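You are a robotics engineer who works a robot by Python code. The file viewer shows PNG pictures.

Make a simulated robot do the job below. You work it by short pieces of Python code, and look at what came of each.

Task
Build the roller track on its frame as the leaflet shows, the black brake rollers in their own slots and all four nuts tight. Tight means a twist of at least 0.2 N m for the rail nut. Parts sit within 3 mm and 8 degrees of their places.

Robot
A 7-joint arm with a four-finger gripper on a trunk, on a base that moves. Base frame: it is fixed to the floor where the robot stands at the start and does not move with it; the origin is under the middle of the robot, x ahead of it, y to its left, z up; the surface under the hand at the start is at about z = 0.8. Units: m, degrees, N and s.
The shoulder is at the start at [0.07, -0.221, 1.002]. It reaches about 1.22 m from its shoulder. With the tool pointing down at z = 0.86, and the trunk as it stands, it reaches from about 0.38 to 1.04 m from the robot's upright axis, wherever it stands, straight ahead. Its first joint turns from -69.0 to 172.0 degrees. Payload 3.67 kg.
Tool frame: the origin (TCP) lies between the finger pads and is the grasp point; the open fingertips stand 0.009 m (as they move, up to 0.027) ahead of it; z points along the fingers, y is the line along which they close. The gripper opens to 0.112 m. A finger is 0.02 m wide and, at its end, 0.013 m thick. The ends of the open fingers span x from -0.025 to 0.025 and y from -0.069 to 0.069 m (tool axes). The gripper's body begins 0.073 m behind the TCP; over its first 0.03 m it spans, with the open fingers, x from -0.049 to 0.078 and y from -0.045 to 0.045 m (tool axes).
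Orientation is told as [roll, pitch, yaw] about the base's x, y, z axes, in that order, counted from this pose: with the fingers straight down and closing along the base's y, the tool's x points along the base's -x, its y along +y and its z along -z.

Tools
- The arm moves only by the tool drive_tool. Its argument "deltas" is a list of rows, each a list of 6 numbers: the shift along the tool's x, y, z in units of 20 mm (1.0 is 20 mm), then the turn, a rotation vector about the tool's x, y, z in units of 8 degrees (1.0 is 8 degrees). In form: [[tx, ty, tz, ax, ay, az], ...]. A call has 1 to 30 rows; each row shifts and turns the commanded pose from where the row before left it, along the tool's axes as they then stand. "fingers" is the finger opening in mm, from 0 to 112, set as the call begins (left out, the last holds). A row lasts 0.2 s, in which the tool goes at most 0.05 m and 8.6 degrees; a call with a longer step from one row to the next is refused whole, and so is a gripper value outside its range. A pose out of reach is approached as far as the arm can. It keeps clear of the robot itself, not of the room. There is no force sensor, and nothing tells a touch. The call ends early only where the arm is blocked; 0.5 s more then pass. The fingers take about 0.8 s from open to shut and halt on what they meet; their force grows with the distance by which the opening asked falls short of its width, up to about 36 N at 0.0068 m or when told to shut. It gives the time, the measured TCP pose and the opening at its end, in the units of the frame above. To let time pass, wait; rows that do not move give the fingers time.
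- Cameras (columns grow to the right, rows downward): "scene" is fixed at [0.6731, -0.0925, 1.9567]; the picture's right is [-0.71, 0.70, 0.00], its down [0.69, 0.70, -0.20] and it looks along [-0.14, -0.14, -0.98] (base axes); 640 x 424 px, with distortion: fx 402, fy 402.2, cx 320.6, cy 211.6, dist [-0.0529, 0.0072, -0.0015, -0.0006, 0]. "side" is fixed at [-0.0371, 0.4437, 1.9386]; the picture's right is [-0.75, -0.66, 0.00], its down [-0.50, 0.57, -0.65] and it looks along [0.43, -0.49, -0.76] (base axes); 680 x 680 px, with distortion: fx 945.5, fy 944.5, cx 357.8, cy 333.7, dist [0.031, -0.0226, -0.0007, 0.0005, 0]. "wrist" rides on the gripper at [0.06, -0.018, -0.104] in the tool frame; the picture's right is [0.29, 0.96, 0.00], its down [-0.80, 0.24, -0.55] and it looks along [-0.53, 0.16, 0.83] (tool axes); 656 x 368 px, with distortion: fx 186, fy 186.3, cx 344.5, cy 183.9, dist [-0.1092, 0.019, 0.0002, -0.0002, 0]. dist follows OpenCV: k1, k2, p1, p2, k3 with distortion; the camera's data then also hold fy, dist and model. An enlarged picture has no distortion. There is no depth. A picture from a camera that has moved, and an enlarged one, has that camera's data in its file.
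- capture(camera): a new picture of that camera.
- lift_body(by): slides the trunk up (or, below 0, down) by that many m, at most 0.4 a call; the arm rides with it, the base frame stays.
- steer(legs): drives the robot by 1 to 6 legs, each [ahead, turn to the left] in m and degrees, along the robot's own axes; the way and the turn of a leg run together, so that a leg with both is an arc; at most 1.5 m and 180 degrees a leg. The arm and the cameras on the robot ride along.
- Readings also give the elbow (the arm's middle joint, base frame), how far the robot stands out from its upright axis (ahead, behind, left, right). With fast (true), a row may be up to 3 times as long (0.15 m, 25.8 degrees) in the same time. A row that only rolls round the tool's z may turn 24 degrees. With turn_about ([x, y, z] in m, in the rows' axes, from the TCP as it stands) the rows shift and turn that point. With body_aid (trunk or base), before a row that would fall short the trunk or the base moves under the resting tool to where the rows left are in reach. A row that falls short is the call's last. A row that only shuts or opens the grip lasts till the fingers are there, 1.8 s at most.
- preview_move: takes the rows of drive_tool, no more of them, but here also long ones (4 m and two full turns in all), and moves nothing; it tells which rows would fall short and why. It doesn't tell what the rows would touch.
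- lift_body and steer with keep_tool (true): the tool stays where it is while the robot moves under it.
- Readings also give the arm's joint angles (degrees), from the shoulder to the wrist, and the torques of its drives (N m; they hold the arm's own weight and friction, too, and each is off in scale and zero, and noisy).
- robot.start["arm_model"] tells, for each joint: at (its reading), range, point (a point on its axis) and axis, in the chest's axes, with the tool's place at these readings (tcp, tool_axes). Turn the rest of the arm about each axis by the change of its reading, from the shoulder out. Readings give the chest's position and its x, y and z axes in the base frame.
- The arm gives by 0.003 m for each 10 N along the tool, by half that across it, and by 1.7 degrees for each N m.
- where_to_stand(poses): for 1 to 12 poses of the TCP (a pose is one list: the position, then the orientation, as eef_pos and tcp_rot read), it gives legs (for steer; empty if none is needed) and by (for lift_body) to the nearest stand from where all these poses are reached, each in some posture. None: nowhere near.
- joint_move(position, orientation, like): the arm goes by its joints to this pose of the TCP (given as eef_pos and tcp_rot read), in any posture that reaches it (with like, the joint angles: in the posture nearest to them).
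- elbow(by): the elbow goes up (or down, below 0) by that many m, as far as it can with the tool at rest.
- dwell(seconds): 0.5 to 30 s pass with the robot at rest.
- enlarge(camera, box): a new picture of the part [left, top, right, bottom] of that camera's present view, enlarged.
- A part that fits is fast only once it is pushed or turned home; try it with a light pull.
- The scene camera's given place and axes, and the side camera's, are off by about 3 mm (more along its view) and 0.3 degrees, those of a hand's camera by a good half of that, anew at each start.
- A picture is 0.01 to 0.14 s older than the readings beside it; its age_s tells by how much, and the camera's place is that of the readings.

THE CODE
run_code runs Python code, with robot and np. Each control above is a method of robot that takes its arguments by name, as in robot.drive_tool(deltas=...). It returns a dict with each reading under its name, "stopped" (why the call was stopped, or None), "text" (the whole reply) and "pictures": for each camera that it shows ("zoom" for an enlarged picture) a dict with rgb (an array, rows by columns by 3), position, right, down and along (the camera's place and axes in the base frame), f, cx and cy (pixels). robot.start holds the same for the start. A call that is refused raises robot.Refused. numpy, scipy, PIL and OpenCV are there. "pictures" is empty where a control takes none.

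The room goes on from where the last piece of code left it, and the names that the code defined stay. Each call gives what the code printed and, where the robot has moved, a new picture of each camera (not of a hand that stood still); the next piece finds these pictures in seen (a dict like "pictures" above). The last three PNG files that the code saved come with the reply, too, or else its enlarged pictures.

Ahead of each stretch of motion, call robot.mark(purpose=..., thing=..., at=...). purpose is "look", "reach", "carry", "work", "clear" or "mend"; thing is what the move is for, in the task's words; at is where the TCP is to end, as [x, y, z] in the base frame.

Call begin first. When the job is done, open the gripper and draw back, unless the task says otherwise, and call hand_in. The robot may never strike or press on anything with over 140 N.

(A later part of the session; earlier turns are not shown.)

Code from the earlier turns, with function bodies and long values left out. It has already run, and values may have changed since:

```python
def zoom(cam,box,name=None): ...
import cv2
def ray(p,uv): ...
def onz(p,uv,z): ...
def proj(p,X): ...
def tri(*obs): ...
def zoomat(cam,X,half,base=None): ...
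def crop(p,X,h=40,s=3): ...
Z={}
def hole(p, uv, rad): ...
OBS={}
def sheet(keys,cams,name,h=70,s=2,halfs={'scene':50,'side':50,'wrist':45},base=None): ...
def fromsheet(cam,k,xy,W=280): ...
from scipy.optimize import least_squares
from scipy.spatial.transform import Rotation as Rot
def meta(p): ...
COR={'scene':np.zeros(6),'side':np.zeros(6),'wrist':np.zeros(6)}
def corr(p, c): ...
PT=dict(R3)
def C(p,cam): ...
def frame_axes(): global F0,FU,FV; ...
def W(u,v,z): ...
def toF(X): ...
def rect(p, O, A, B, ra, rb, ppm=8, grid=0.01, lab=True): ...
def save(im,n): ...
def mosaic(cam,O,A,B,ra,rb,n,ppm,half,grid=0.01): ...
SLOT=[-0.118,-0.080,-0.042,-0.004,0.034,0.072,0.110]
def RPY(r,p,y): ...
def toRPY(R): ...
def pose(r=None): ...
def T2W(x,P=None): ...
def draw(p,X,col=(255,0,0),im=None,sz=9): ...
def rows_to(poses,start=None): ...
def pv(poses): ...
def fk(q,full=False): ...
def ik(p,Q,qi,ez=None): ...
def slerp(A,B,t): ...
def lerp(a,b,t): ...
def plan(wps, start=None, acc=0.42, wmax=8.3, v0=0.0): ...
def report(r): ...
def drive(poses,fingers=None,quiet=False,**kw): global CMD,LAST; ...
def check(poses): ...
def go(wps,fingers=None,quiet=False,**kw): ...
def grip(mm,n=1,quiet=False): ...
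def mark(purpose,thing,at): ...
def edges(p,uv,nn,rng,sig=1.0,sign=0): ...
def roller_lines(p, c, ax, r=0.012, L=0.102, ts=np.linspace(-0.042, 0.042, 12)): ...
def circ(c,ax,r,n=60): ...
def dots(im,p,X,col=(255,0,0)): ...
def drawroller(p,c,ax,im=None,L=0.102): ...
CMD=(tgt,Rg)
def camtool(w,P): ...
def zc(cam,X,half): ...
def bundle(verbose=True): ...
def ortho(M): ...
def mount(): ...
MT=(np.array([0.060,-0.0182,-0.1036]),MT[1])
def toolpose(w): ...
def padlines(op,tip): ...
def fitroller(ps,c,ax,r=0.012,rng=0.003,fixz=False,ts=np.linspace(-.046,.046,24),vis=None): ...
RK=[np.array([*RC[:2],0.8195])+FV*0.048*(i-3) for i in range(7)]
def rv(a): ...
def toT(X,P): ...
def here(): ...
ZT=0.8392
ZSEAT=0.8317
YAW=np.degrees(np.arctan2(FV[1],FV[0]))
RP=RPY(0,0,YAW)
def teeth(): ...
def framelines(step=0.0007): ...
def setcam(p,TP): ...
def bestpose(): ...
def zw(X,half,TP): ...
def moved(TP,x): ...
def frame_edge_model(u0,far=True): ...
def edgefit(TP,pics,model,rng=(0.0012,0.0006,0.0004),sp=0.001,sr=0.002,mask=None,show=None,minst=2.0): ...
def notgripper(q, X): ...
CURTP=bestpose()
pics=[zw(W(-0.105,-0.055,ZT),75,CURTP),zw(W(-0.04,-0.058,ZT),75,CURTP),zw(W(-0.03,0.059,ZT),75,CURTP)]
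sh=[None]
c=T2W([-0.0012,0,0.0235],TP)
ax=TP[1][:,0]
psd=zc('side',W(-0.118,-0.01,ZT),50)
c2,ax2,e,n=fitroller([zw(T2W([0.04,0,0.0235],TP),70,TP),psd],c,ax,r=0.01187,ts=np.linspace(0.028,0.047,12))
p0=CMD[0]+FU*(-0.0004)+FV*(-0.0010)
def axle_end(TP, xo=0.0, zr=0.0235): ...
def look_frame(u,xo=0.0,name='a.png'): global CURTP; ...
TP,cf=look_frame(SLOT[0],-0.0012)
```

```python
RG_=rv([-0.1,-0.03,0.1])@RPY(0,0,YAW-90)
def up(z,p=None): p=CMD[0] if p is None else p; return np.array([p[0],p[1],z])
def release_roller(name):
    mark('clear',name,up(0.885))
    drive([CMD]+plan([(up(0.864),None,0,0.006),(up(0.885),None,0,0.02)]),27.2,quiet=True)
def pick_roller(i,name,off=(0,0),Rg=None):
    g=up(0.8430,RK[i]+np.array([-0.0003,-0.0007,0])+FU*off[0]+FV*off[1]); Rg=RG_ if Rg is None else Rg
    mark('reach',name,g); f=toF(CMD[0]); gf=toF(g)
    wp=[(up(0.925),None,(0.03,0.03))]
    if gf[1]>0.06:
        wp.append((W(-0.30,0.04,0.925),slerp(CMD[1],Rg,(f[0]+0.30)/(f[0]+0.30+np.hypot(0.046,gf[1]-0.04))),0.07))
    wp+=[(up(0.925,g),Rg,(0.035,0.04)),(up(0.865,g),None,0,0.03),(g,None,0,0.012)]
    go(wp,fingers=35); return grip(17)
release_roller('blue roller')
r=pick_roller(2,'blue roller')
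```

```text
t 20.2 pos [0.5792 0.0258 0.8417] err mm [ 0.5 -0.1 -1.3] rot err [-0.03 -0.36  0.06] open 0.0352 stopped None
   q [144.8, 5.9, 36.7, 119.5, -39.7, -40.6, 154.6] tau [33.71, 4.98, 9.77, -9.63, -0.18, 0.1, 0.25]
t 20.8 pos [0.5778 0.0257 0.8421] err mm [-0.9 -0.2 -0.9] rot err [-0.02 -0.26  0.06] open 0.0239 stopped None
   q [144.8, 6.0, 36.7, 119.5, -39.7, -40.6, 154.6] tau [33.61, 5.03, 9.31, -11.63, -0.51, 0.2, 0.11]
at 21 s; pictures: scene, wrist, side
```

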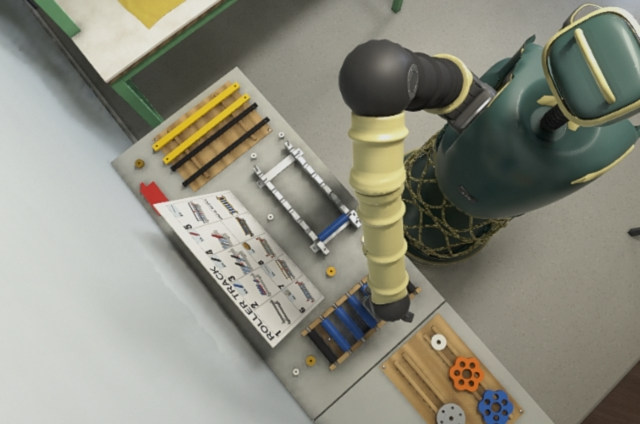

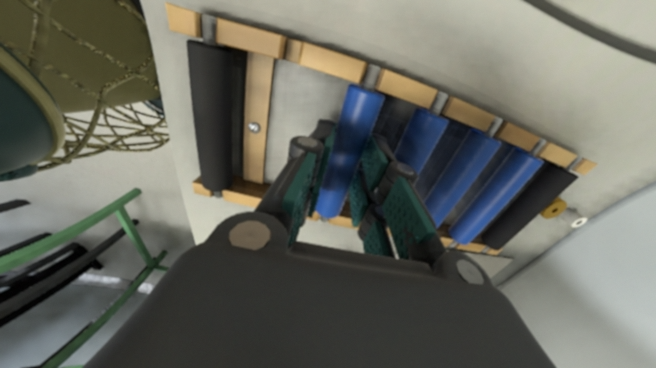

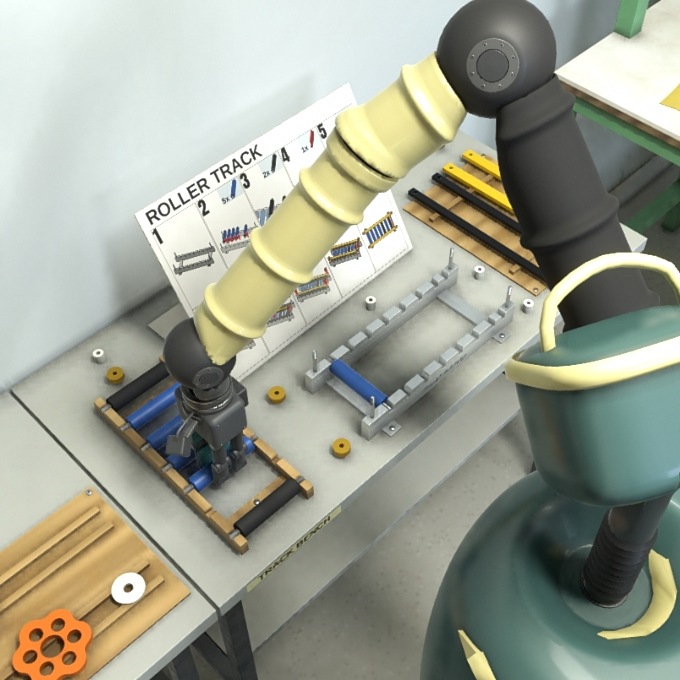

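```python
def edgefit(TP,pics,model,rng=(0.0012,0.0007,0.0006),sp=0.0008,sr=0.0012,mask=None,show=None,minst=2.0):
    X,N,T=model; x=np.zeros(6)
    for rg in rng:
        D=[]
        for p in pics:
            q=setcam(p,moved(TP,x)); uv=proj(q,X); n=proj(q,X+N*1e-3)-uv; t=proj(q,X+T*1e-3)-uv
            t/=np.linalg.norm(t,axis=1)[:,None]; n-=t*(n*t).sum(1)[:,None]; k=np.linalg.norm(n,axis=1); n/=k[:,None]
            H,Wd=p['rgb'].shape[:2]; ok=(uv[:,0]>8)&(uv[:,0]<Wd-8)&(uv[:,1]>8)&(uv[:,1]<H-8)&((X-q['position'])@q['along']>0.02)
            if mask is not None: ok&=mask(q,X)
            i=np.where(ok)[0]
            if not len(i): continue
            R_=max(1.5,np.median(k[i])*1e3*rg)
            o,st=edges(p,uv[i],n[i],R_); g=(st>minst)&(np.abs(o)<R_-.3); i=i[g]
            D.append((p,i,uv[i]+o[g][:,None]*n[i],n[i],k[i]))
        def raw(x):
            R=[]
            for p,i,m,n,k in D:
                if len(i): R+=list(((np.atleast_2d(proj(setcam(p,moved(TP,x)),X[i]))-m)*n).sum(1)/k)
            return np.array(R)
        def res(x):
            R=raw(x)/.25; return np.r_[np.sign(R)*np.sqrt(np.log1p(R*R))*.5,x[:3]/sp,x[3:]/sr]
        s=least_squares(res,x,x_scale=1e-3); x=s.x
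    TP2=moved(TP,x)
    if show:
        for p,i,m,n,k in D:
            q=setcam(p,TP2); im=dots(p['rgb'].copy(),q,X,(255,0,255))
            for a in m: im[int(round(a[1])),int(round(a[0]))]=(0,200,0)
            show.append(im)
    print('edgefit n',len(s.fun)-6,'med %.3f'%np.median(np.abs(raw(x))),'minus cmd: frame mm',np.round([(TP2[0]-CMD[0])@FU*1e3,(TP2[0]-CMD[0])@FV*1e3,(TP2[0]-CMD[0])[2]*1e3],2),'rot',np.round(np.degrees(Rot.from_matrix(TP2[1]@CMD[1].T).as_rotvec()),2))
    return TP2
def inhand_roller(name='a.png'):
    here(); TP=bestpose(); xo,sd_,p=axle_end(TP,-0.0005); xo,sd_,p=axle_end(TP,xo)
    print('axial offset mm %.2f (spread %.2f)'%(xo*1e3,sd_))
    save(cv2.resize(drawroller(p,T2W([xo,0,0.0235],TP),TP[1][:,0]),None,fx=1.5,fy=1.5,interpolation=cv2.INTER_CUBIC),name)
    return xo
xo=inhand_roller()
ps_=[zc('side',W(SLOT[0],0,ZSEAT),50),zc('scene',W(SLOT[0],0,ZSEAT),36)]
c,ax,e,n=fitroller(ps_,W(SLOT[0],0,ZSEAT),FV,r=0.01187,rng=0.002); print('roller 1',toF(c),ax@FU,ax[2],e)
p=zc('side',W(SLOT[0],-0.05,ZSEAT),25); save(dots(drawroller(p,c,ax),p,framelines(.0004),(255,0,255)),'b.png')
```

```text
cam-pose minus cmd mm [ 0.35  0.9  -1.67] rot [-0.13 -0.29 -0.11]  reading minus cam [-1.29 -1.11  0.77]
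axial offset mm 0.97 (spread 0.02)
roller 1 [-0.1181  0.      0.8315] -0.005152221343899711 0.010286074845242221 0.04329871595168
at 21 s; pictures: a.png, b.png
```

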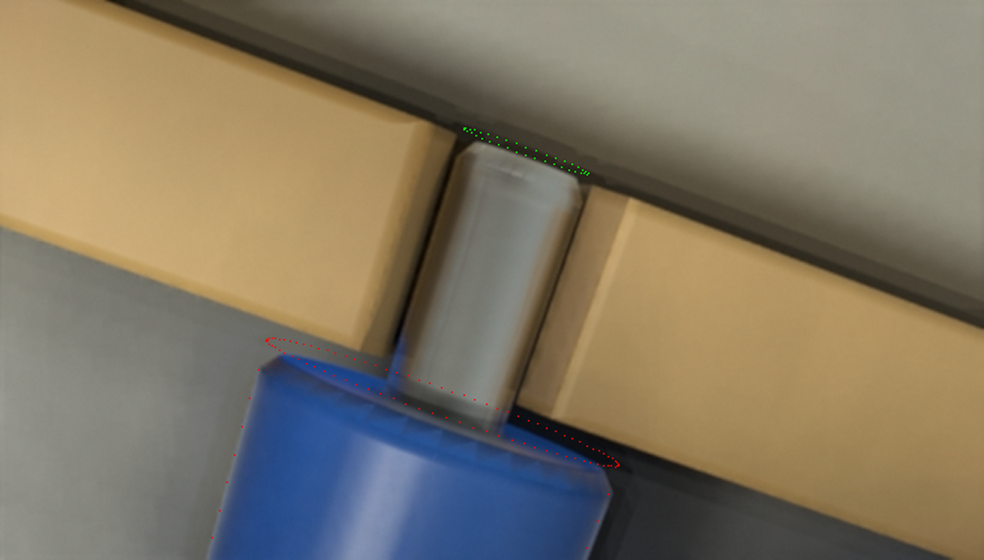

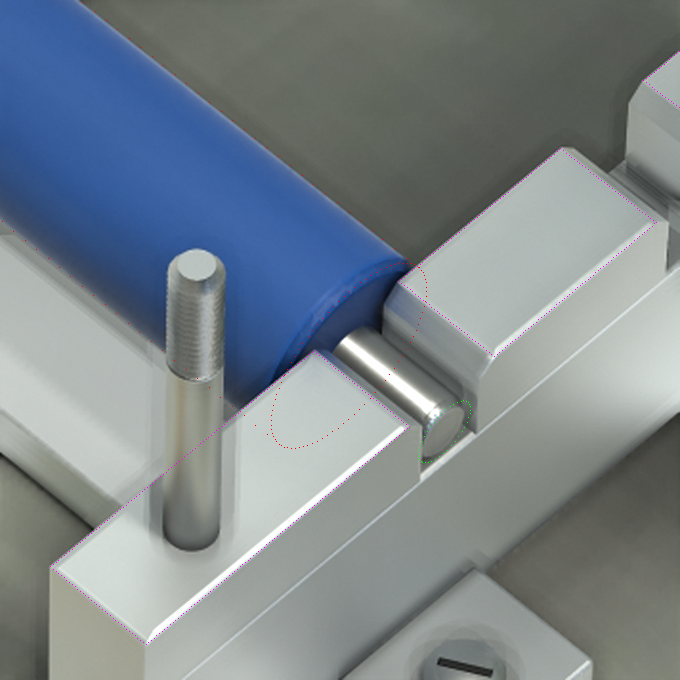

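```python
def axle_end(TP,xo=0.0,zr=0.0235,sign=-1):
    p=zw(T2W([0.058,0,zr],TP),45,TP); ys=np.linspace(-.002,.002,7)
    X=T2W(np.c_[np.full(7,0.0648+xo),ys,np.full(7,zr+.002)],TP); uv=proj(p,X); n=proj(p,X+TP[1][:,0]*1e-3)-uv; k=np.linalg.norm(n,axis=1); n/=k[:,None]
    o,st=edges(p,uv,n,k.mean()*1.8,sign=sign); return xo+np.median(o/k)*1e-3,np.std(o/k),p
xo,_,_=axle_end(bestpose()); print(xo); assert abs(xo)<0.0005
def carry_roller(j,xo,name,du=-0.0005,dv=-0.0008):
    t=W(SLOT[j]+du,xo+dv,0.880); mark('carry',name,up(0.8556,t)); f=toF(CMD[0])
    wp=[(up(0.860),None,0,0.012),(up(0.94),None,(0.05,0.05))]
    if f[1]>0.06:
        L1=np.hypot(0.046,f[1]-0.03); L2=SLOT[j]+0.30
        wp.append((W(-0.30,0.03,0.94),slerp(CMD[1],RP,0.7*L1/(L1+L2)),0.07))
    wp+=[(up(0.94,t),RP,(0.02 if j<1 else 0.03,0.03)),(t,None,0,0.022)]
    return go(wp)
r=carry_roller(1,xo,'blue roller')
```

```text
0.000978763616385821
Traceback (most recent call last):
  File "code33", line 6, in <module>
    xo,_,_=axle_end(bestpose()); print(xo); assert abs(xo)<0.0005
                                                   ^^^^^^^^^^^^^^
AssertionError
at 21 s; pictures: 206_zoom.png
```

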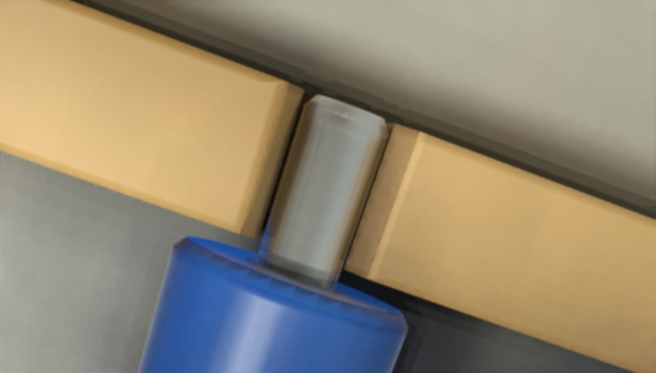

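```python
TP,cf=look_frame(SLOT[1],xo)
```

```text
cam-pose minus cmd mm [ 0.35  0.9  -1.67] rot [-0.13 -0.29 -0.11]  reading minus cam [-1.29 -1.11  0.77]
numpy/_core/fromnumeric.py:3860: RuntimeWarning: Mean of empty slice.
  return _methods._mean(a, axis=axis, dtype=dtype,
numpy/_core/_methods.py:144: RuntimeWarning: invalid value encountered in scalar divide
  ret = ret.dtype.type(ret / rcount)
edgefit n 0 med nan minus cmd: frame mm [-0.13 -0.13 -0.51] rot [-0.05 -0.19 -0.02]
roller in frame [-0.3456  0.0418  0.819 ] yaw -57.3 tilt -0.14
at 21 s; pictures: a.png
```

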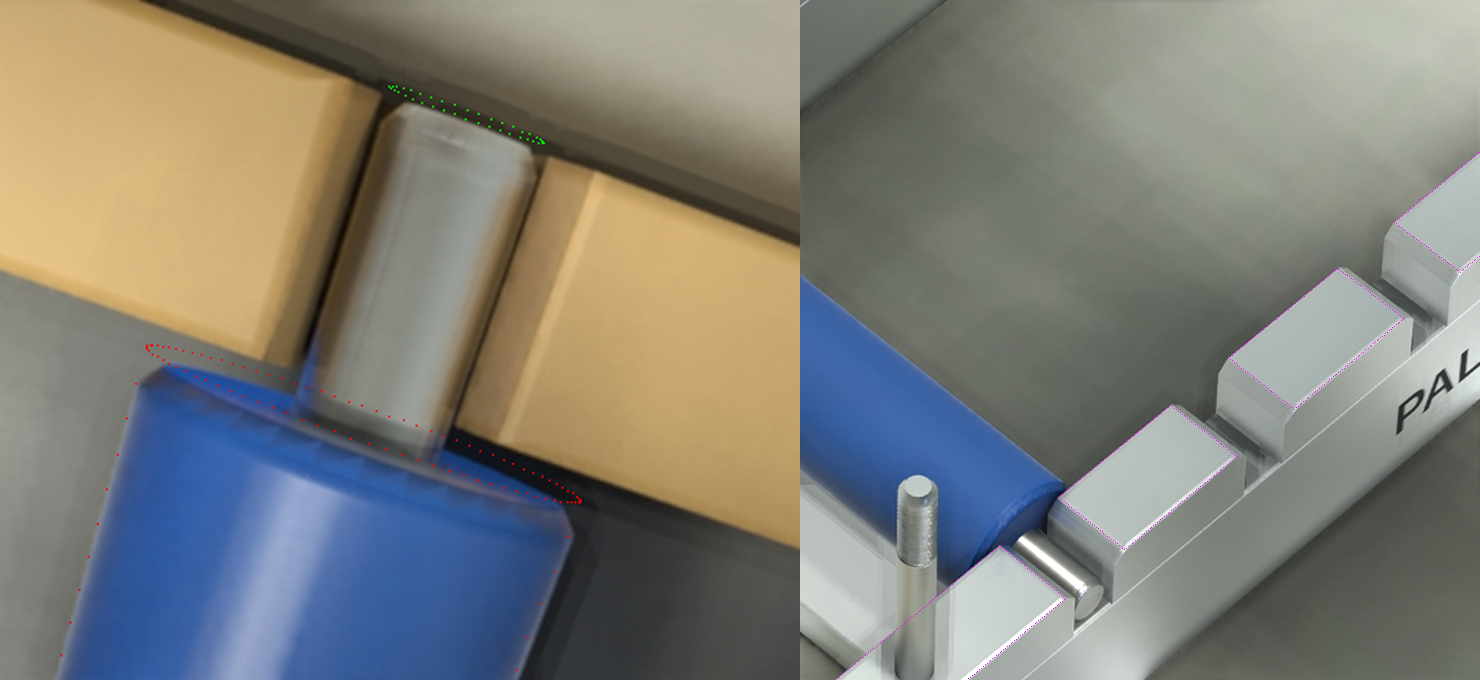

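```python
def axle_end(TP,xo=0.0,zr=0.0235,sign=-1):
    p=zw(T2W([0.058,0,zr],TP),45,TP); ys=np.linspace(-.0015,.0015,7)
    X=T2W(np.c_[np.full(7,0.065+xo),ys,np.full(7,zr-.0033)],TP); uv=proj(p,X); n=proj(p,X+TP[1][:,0]*1e-3)-uv; k=np.linalg.norm(n,axis=1); n/=k[:,None]
    o,st=edges(p,uv,n,k.mean()*1.8,sign=sign); return xo+np.median(o/k)*1e-3,np.std(o/k),p
xo,_,_=axle_end(bestpose()); print(xo)
def carry_roller(j,xo,name,du=-0.0005,dv=-0.0008):
    t=W(SLOT[j]+du,xo+dv,0.880); mark('carry',name,up(0.8556,t)); f=toF(CMD[0])
    wp=[(up(0.860),None,0,0.012),(up(0.94),None,(0.05,0.05))]
    if f[1]>0.06:
        L1=np.hypot(0.046,f[1]-0.03); L2=SLOT[j]+0.30
        wp.append((W(-0.30,0.03,0.94),slerp(CMD[1],RP,0.7*L1/(L1+L2)),0.07))
    wp+=[(up(0.94,t),RP,(0.02 if j<1 else 0.03,0.03)),(t,None,0,0.022)]
    return go(wp)
r=carry_roller(1,xo,'blue roller')
```

```text
0.0005477273130942574
t 24.8 pos [ 0.5188 -0.2341  0.8798] err mm [-0.6  0.7 -0.2] rot err [ 0.02  0.3  -0.14] open 0.0239 stopped None
   q [147.3, 51.4, 37.5, 133.8, -67.0, -67.6, 65.9] tau [24.9, -19.57, 15.83, -7.57, -0.21, 0.0, 0.22]
at 25 s; pictures: scene, wrist, side, 212_zoom.png
```

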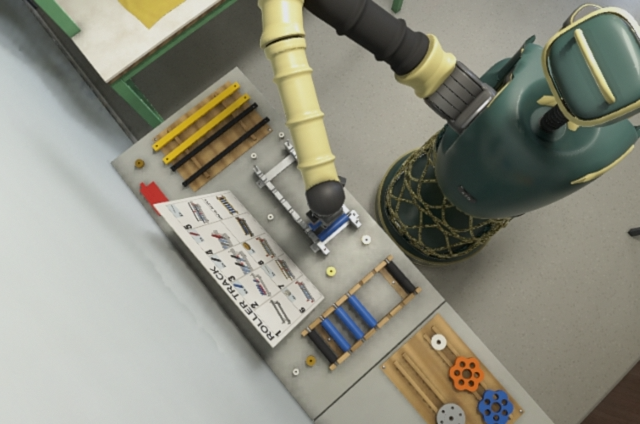

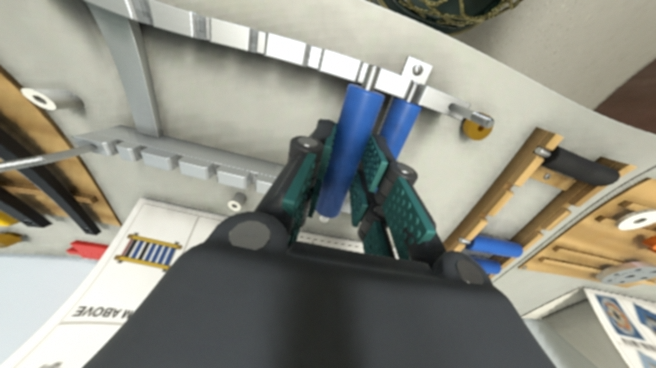

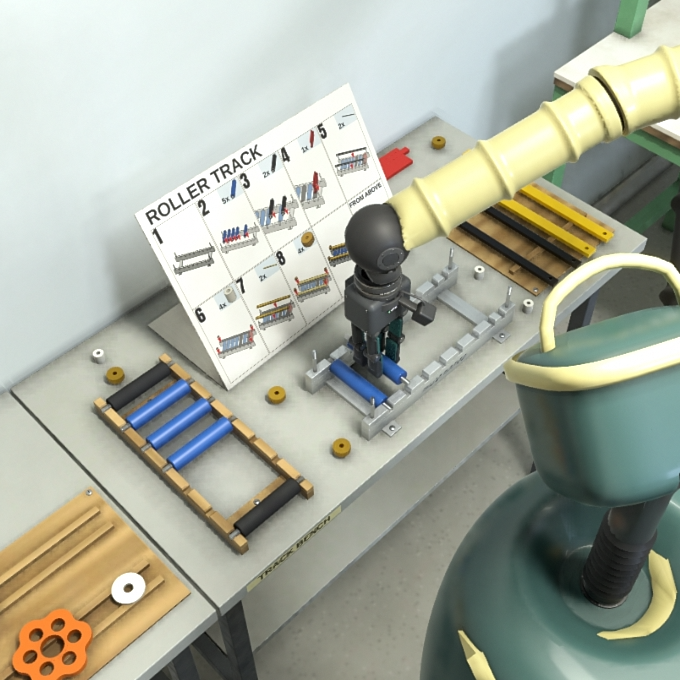

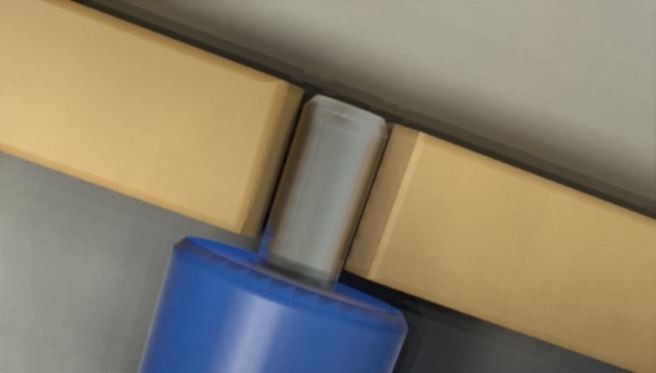

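```python
TP,cf=look_frame(SLOT[1],xo)
```

```text
cam-pose minus cmd mm [1.69 3.03 0.43] rot [-0.12  0.14 -0.29]  reading minus cam [-2.29 -2.3  -0.63]
edgefit n 182 med 0.118 minus cmd: frame mm [-0.5   0.42  1.  ] rot [-0.04  0.16 -0.16]
roller in frame [-0.081  -0.0004  0.8575] yaw -0.16 tilt 0.16
at 25 s; pictures: a.png
```

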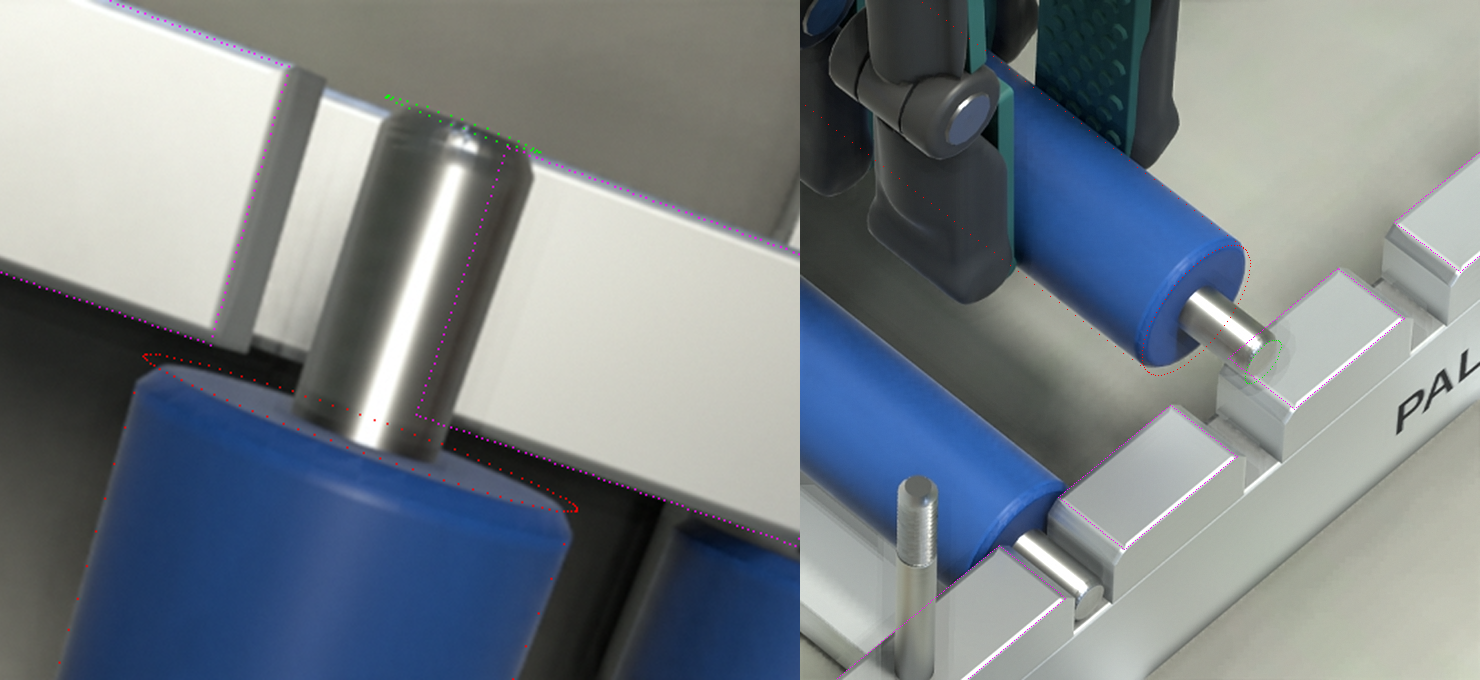

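```python
def lower_roller(j,cf,bias=0.0,z=0.8556):
    p0=CMD[0]+FU*(SLOT[j]+bias-cf[0])+FV*(0-cf[1])
    return go([(up(0.876,p0),None,0.002,0.008),(up(z,p0),None,0,0.007)])
r=lower_roller(1,cf,0.0001)
```

```text
t 26.0 pos [ 0.5198 -0.2366  0.8548] err mm [ 0.  -0.7 -0.8] rot err [0.01 0.1  0.06] open 0.0239 stopped None
   q [145.6, 51.0, 35.9, 134.4, -69.7, -65.0, 66.6] tau [25.53, -18.34, 15.46, -6.58, -0.31, -0.35, 0.16]
at 26 s; pictures: scene, wrist, side
```

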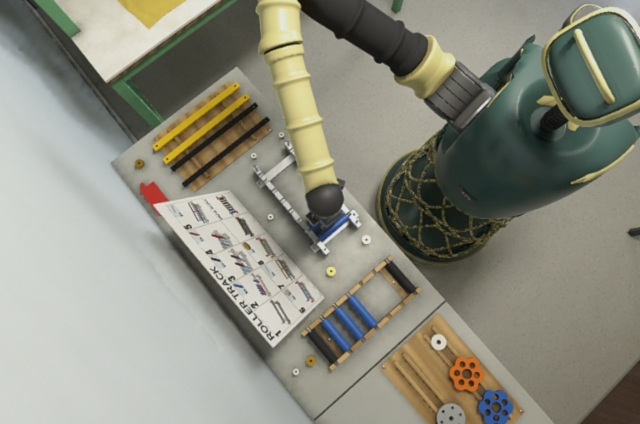

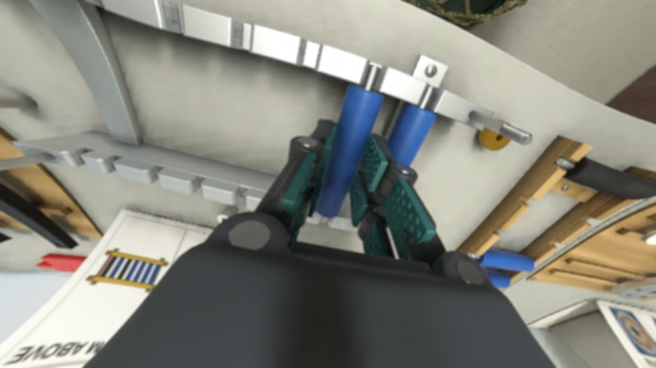

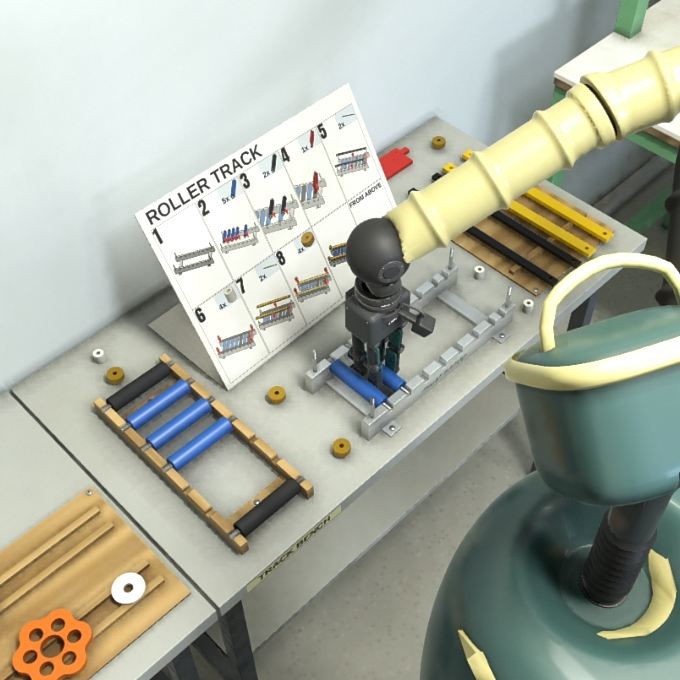

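```python
TP,cf=look_frame(SLOT[1],xo)
p=zw(W(SLOT[1]-0.02,-0.025,ZSEAT),50,TP); save(cv2.resize(p['rgb'],None,fx=1.5,fy=1.5,interpolation=cv2.INTER_CUBIC),'b.png')
```

```text
cam-pose minus cmd mm [-0.78  1.27 -1.67] rot [ 0.13  0.1  -0.02]  reading minus cam [ 0.81 -1.93  0.87]
edgefit n 158 med 0.128 minus cmd: frame mm [-0.49  0.68 -0.  ] rot [0.06 0.07 0.03]
roller in frame [-0.0799  0.0003  0.8321] yaw 0.03 tilt 0.07
at 26 s; pictures: a.png, b.png
```

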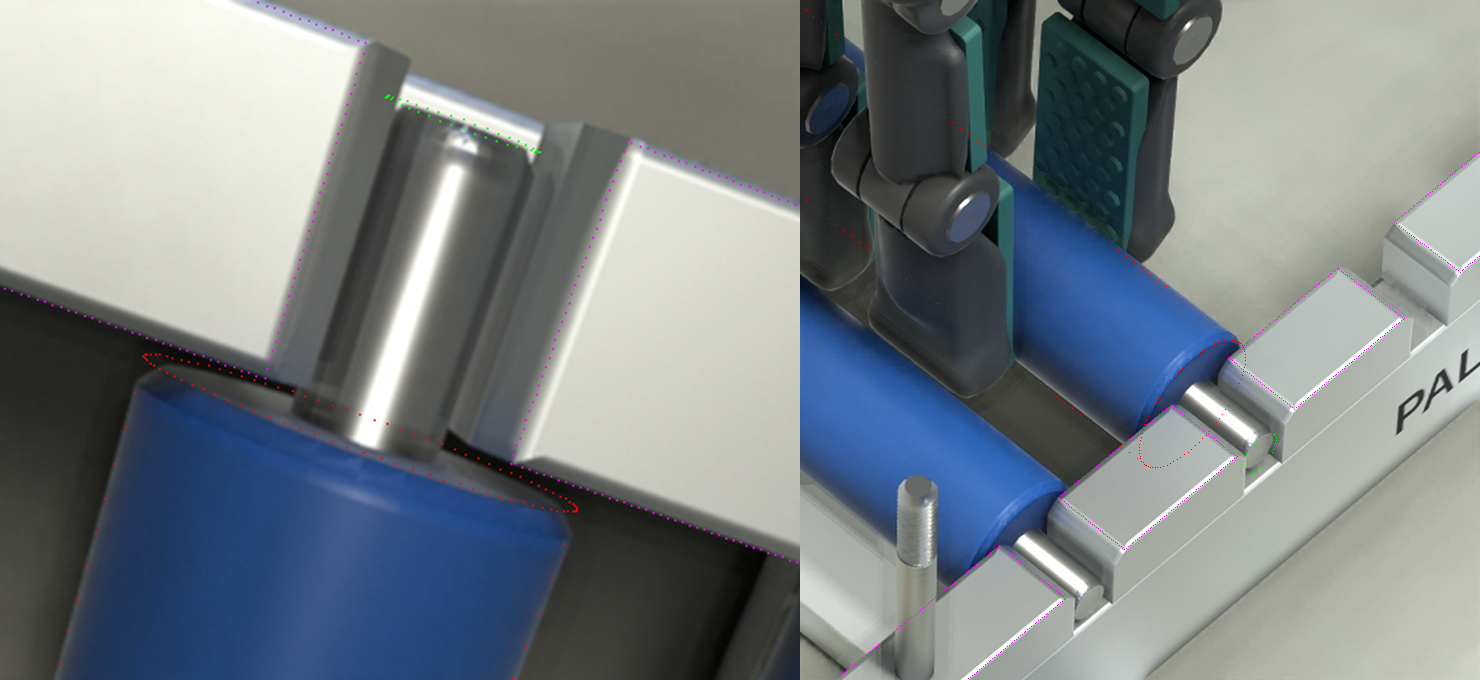

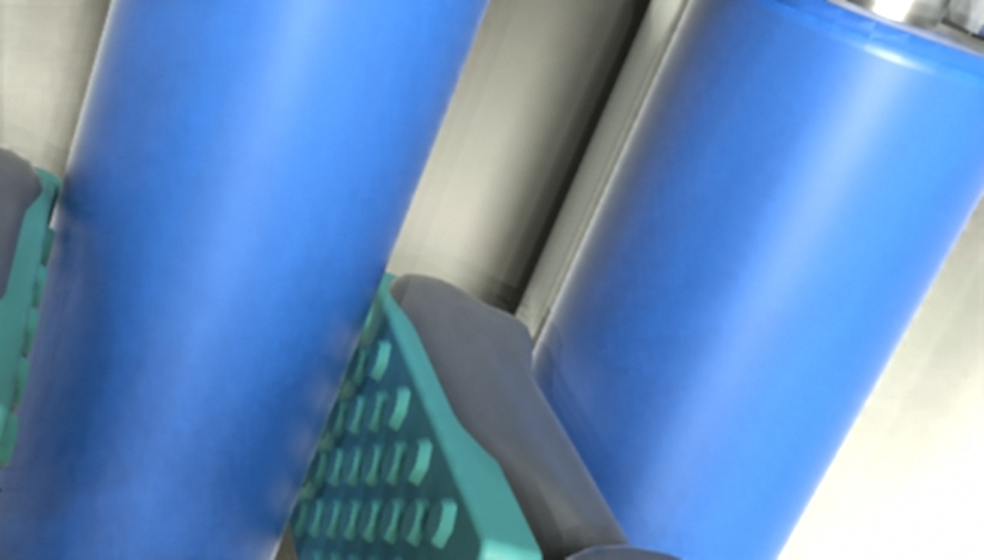

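```python
LEAF=np.array([W(-0.251,0.148,0.80),W(0.167,0.148,0.80),W(0.167,0.305,1.062),W(-0.251,0.305,1.062)])
def leafdist(X):
    a=LEAF[1]-LEAF[0]; b=LEAF[3]-LEAF[0]; d=np.atleast_2d(X)-LEAF[0]
    s=np.clip(d@a/(a@a),0,1); t=np.clip(d@b/(b@b),0,1)
    return np.linalg.norm(d-s[:,None]*a-t[:,None]*b,axis=1)
def armclear(q):
    p,Q,J=fk(np.array(q),True); s=np.linspace(0,1,30)[:,None]
    return float(min(leafdist(J[5]+(J[3]-J[5])*s).min(),leafdist(J[5]+(p-J[5])*s*.65).min()))
release_roller('blue roller')
r=pick_roller(3,'blue roller',off=(0,0)); print('arm axis to leaflet',armclear(r['joint angles']))
```

```text
t 31.6 pos [0.6259 0.0236 0.8442] err mm [-0.7  0.8  1.2] rot err [-0.11 -0.16  0.06] open 0.0348 stopped None
   q [141.1, 7.5, 37.0, 113.4, -41.1, -44.8, 152.3] tau [36.3, 4.07, 10.54, -10.24, -0.21, 0.16, 0.25]
t 32.1 pos [0.6256 0.0232 0.8437] err mm [-1.   0.4  0.7] rot err [-0.11 -0.06 -0.04] open 0.0239 stopped None
   q [141.1, 7.5, 36.9, 113.5, -41.1, -44.8, 152.3] tau [36.1, 5.14, 10.34, -12.27, -0.65, 0.18, 0.07]
arm axis to leaflet 0.14687225358833694
at 32 s; pictures: scene, wrist, side
```

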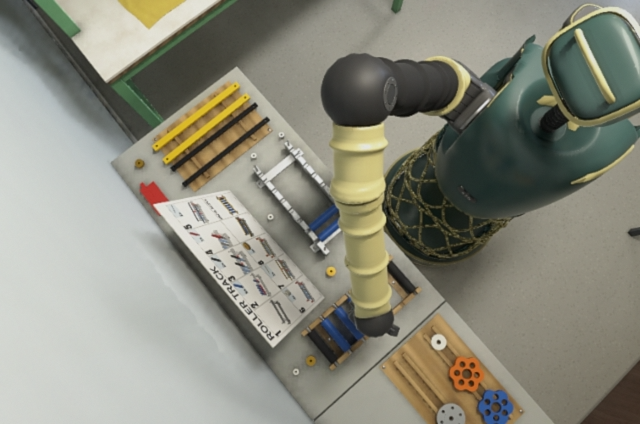

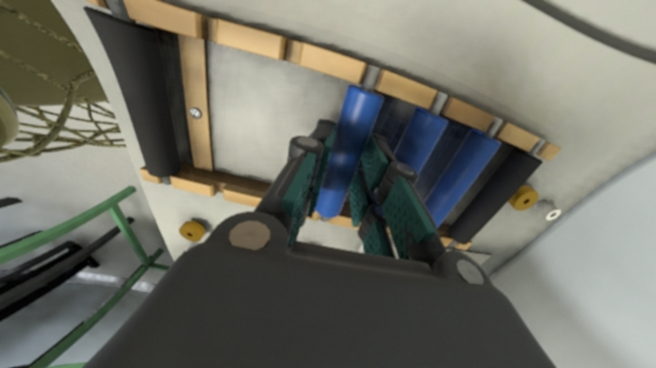

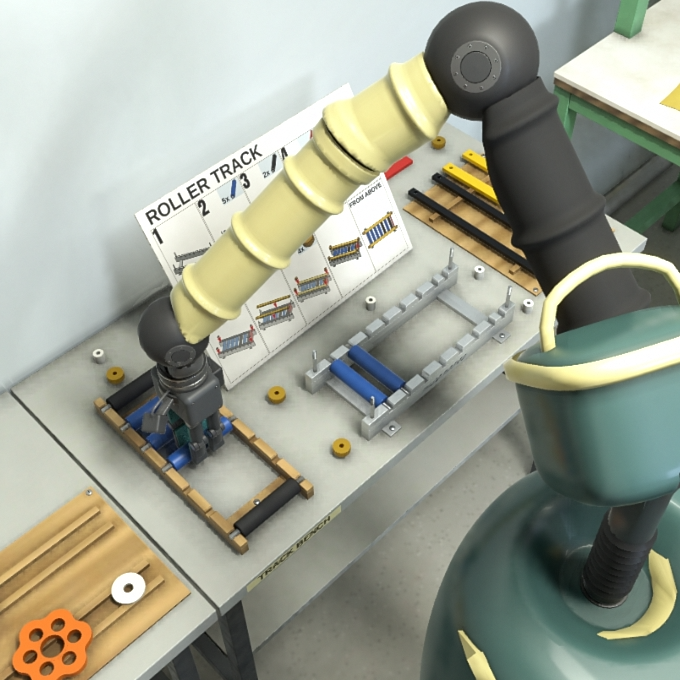

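```python
xo=inhand_roller(); assert abs(xo)<0.002
r=carry_roller(2,xo,'blue roller',du=0.0003,dv=-0.0006)
```

```text
cam-pose minus cmd mm [ 0.59  1.35 -1.06] rot [-0.19 -0.06 -0.07]  reading minus cam [-1.63 -0.91  1.76]
axial offset mm -0.01 (spread 0.01)
t 36.1 pos [ 0.516  -0.2732  0.8803] err mm [-0.5  0.3  0.3] rot err [-0.01 -0.2  -0.24] open 0.0239 stopped None
   q [149.9, 57.0, 34.7, 134.1, -69.2, -70.9, 62.6] tau [23.42, -22.29, 16.53, -6.86, -0.25, 0.07, 0.18]
at 36 s; pictures: scene, wrist, side, a.png
```

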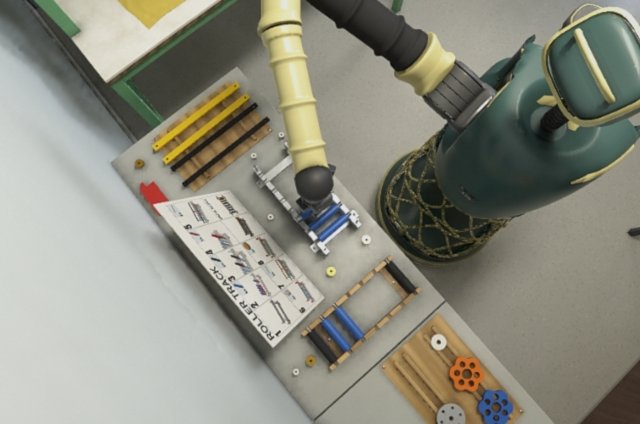

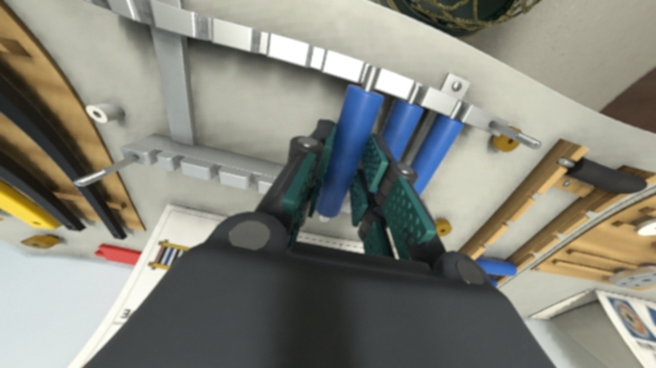

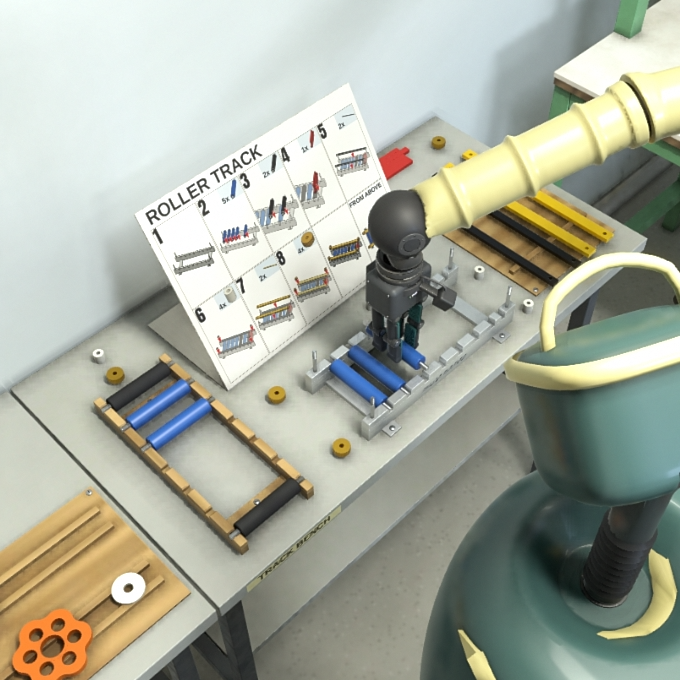

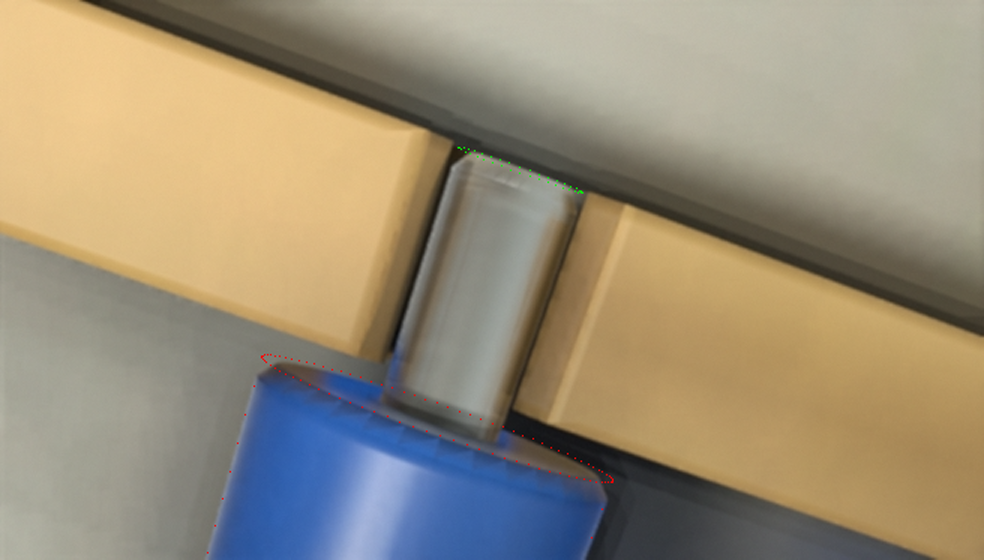

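```python
TP,cf=look_frame(SLOT[2],xo)
assert abs(cf[0]-SLOT[2])<0.0015 and abs(cf[1])<0.0015
r=lower_roller(2,cf,0.0001)
```

```text
cam-pose minus cmd mm [ 0.16  0.38 -0.06] rot [-0.03 -0.23 -0.29]  reading minus cam [-0.66 -0.06  0.36]
edgefit n 202 med 0.115 minus cmd: frame mm [0.87 0.58 0.31] rot [-0.02 -0.15 -0.16]
roller in frame [-0.0408  0.      0.8568] yaw -0.16 tilt -0.15
t 37.3 pos [ 0.5163 -0.2734  0.8559] err mm [-0.2 -0.9  0.3] rot err [-0.01 -0.2  -0.24] open 0.0239 stopped None
   q [147.9, 56.2, 33.3, 134.6, -71.7, -68.2, 63.6] tau [24.59, -21.88, 16.54, -7.41, -0.35, 0.17, 0.16]
at 37 s; pictures: scene, wrist, side, a.png
```

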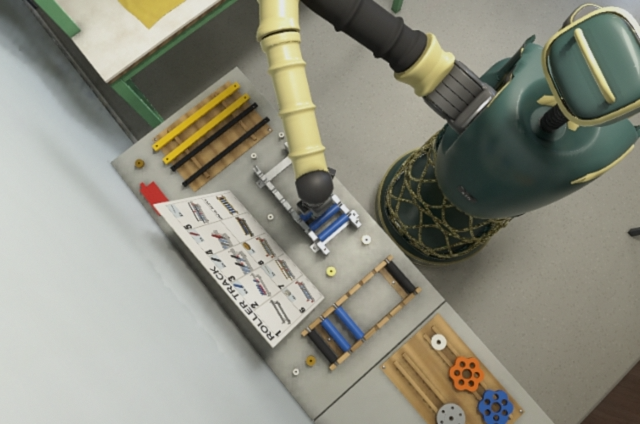

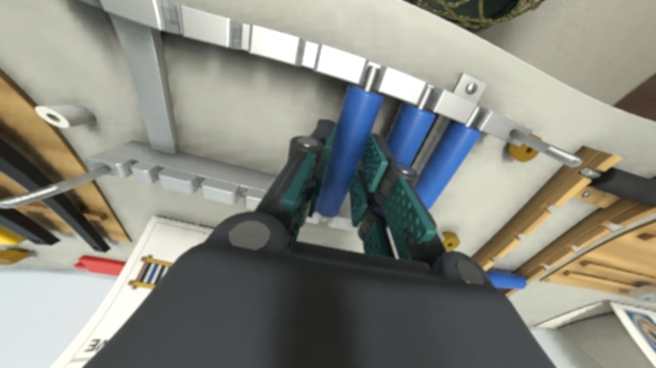

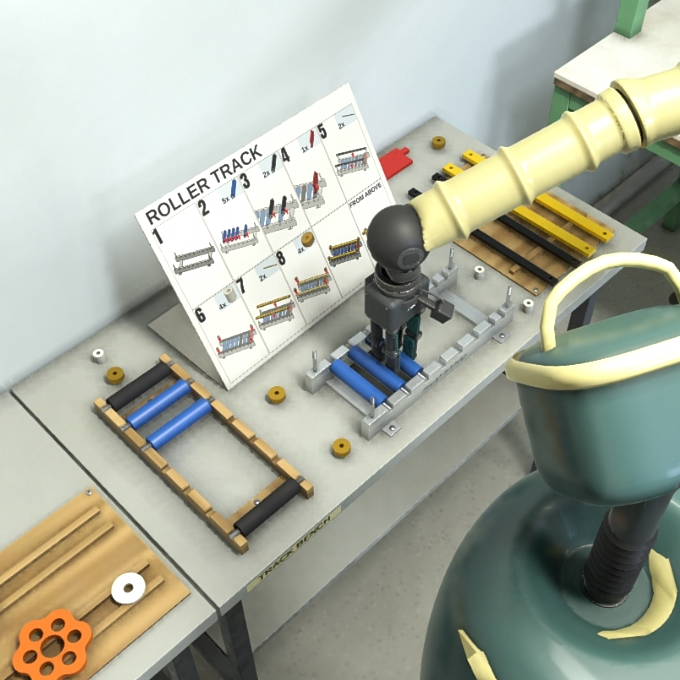

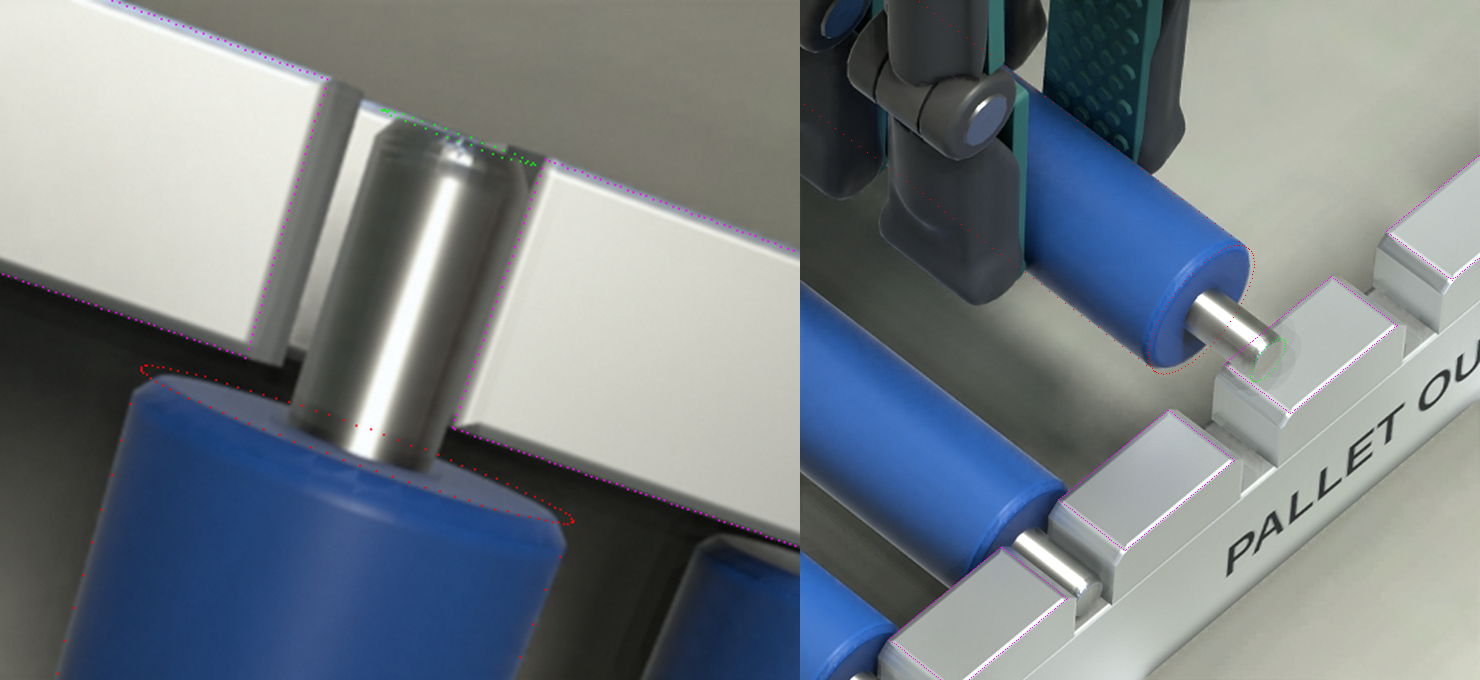

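```python
TP,cf=look_frame(SLOT[2],xo)
assert abs(cf[0]-SLOT[2])<0.0008 and cf[2]<0.8337
release_roller('blue roller')
r=pick_roller(4,'blue roller'); print('arm axis to leaflet',armclear(r['joint angles']))
```

```text
cam-pose minus cmd mm [ 1.25  0.24 -0.1 ] rot [-0.01 -0.19 -0.3 ]  reading minus cam [-1.47 -1.19  0.4 ]
edgefit n 178 med 0.130 minus cmd: frame mm [ 0.48  1.35 -0.11] rot [ 0.   -0.14 -0.18]
roller in frame [-0.0423  0.0008  0.832 ] yaw -0.18 tilt -0.14
t 42.8 pos [0.6751 0.0199 0.8427] err mm [ 0.6  0.3 -0.3] rot err [-0.31 -0.04 -0.04] open 0.0355 stopped None
   q [137.8, 7.9, 36.8, 107.1, -41.2, -48.1, 149.0] tau [39.38, 4.36, 11.43, -11.0, -0.21, 0.13, 0.19]
t 43.4 pos [0.6748 0.0198 0.8424] err mm [ 0.3  0.2 -0.6] rot err [-0.2   0.05 -0.04] open 0.0239 stopped None
   q [137.8, 7.9, 36.8, 107.1, -41.1, -48.0, 148.9] tau [39.12, 3.86, 11.17, -11.97, -0.41, 0.19, 0.07]
arm axis to leaflet 0.11915398479777271
at 43 s; pictures: scene, wrist, side, a.png
```

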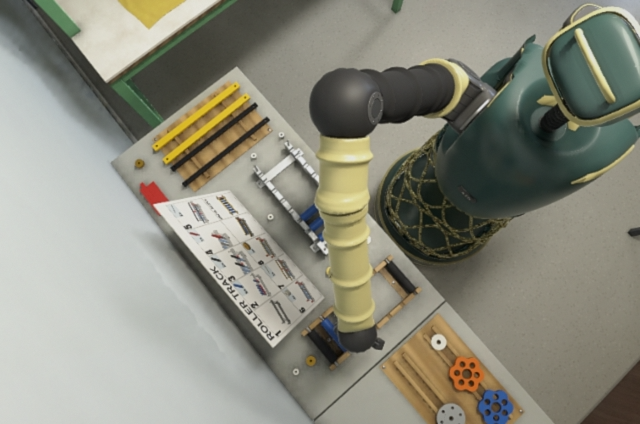

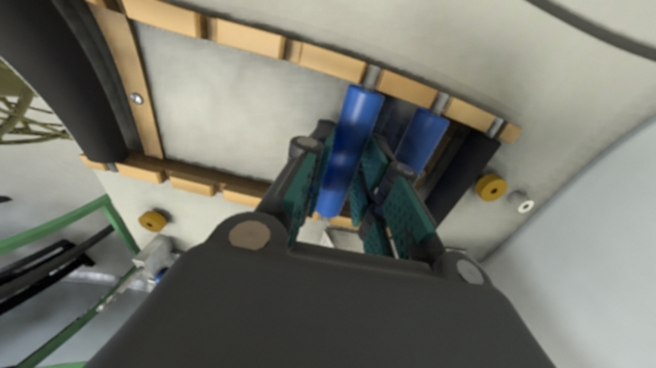

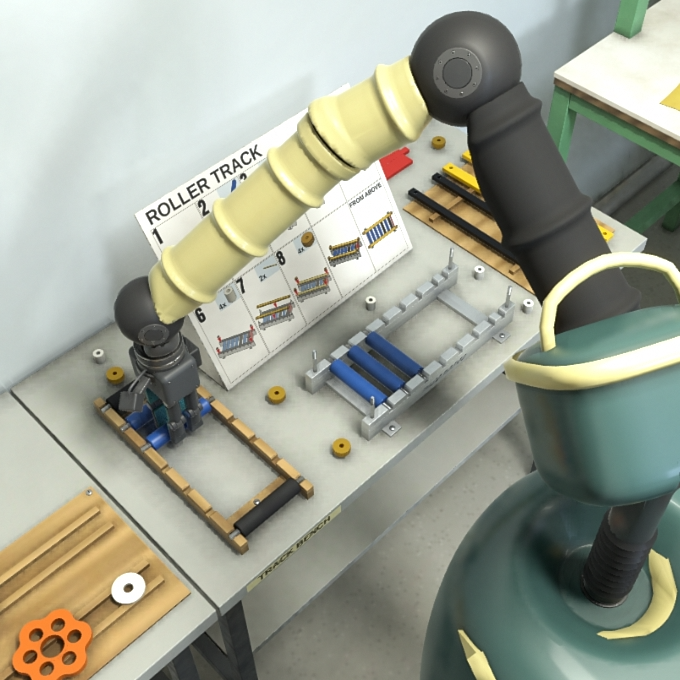

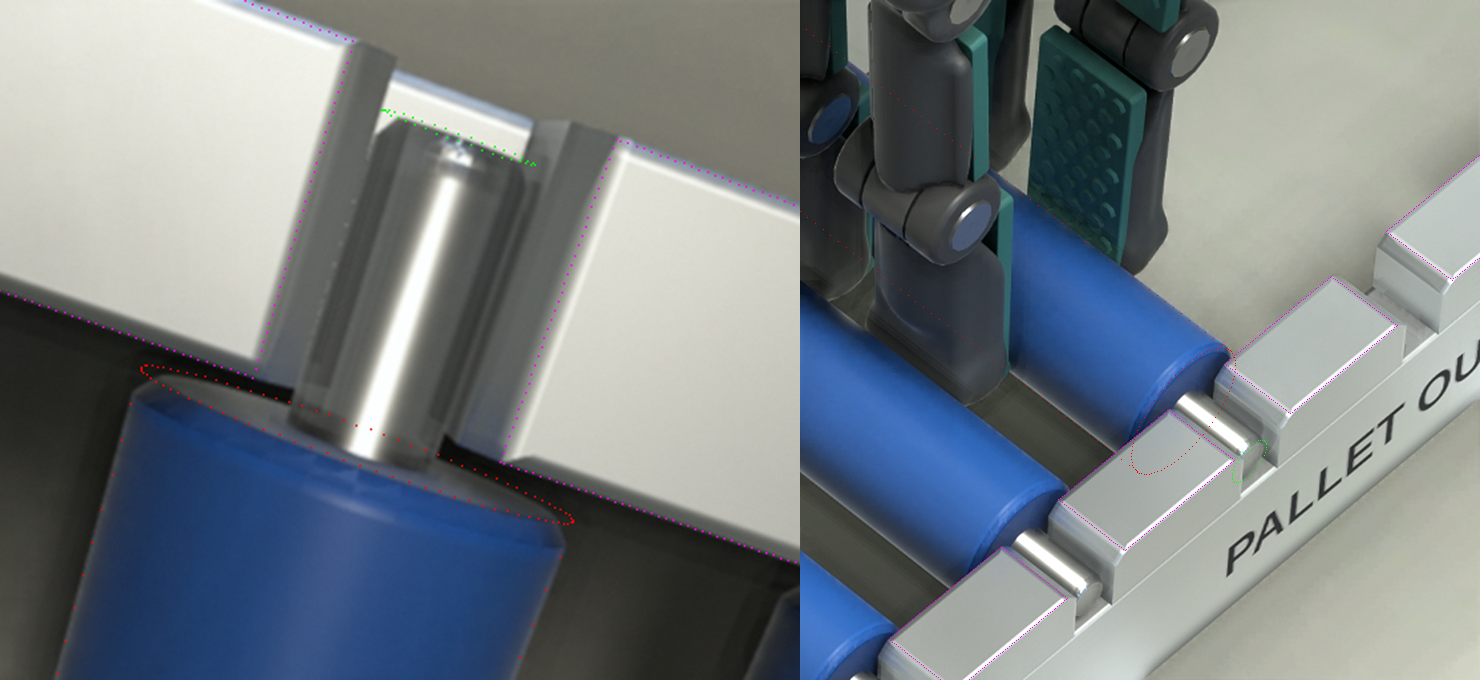

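```python
xo=inhand_roller(); assert abs(xo)<0.002
r=carry_roller(3,xo,'blue roller',du=-0.0002,dv=-0.0008)
```

```text
cam-pose minus cmd mm [-0.07  1.14 -1.87] rot [-0.27 -0.08 -0.15]  reading minus cam [ 0.33 -0.95  1.27]
axial offset mm 0.31 (spread 0.00)
t 47.5 pos [ 0.5141 -0.3117  0.8794] err mm [-0.1 -0.8 -0.6] rot err [-0.1   0.01  0.16] open 0.0239 stopped None
   q [152.2, 62.1, 32.4, 133.4, -70.8, -74.7, 58.6] tau [22.22, -25.39, 17.23, -6.46, -0.12, 0.11, 0.16]
at 47 s; pictures: scene, wrist, side, a.png
```

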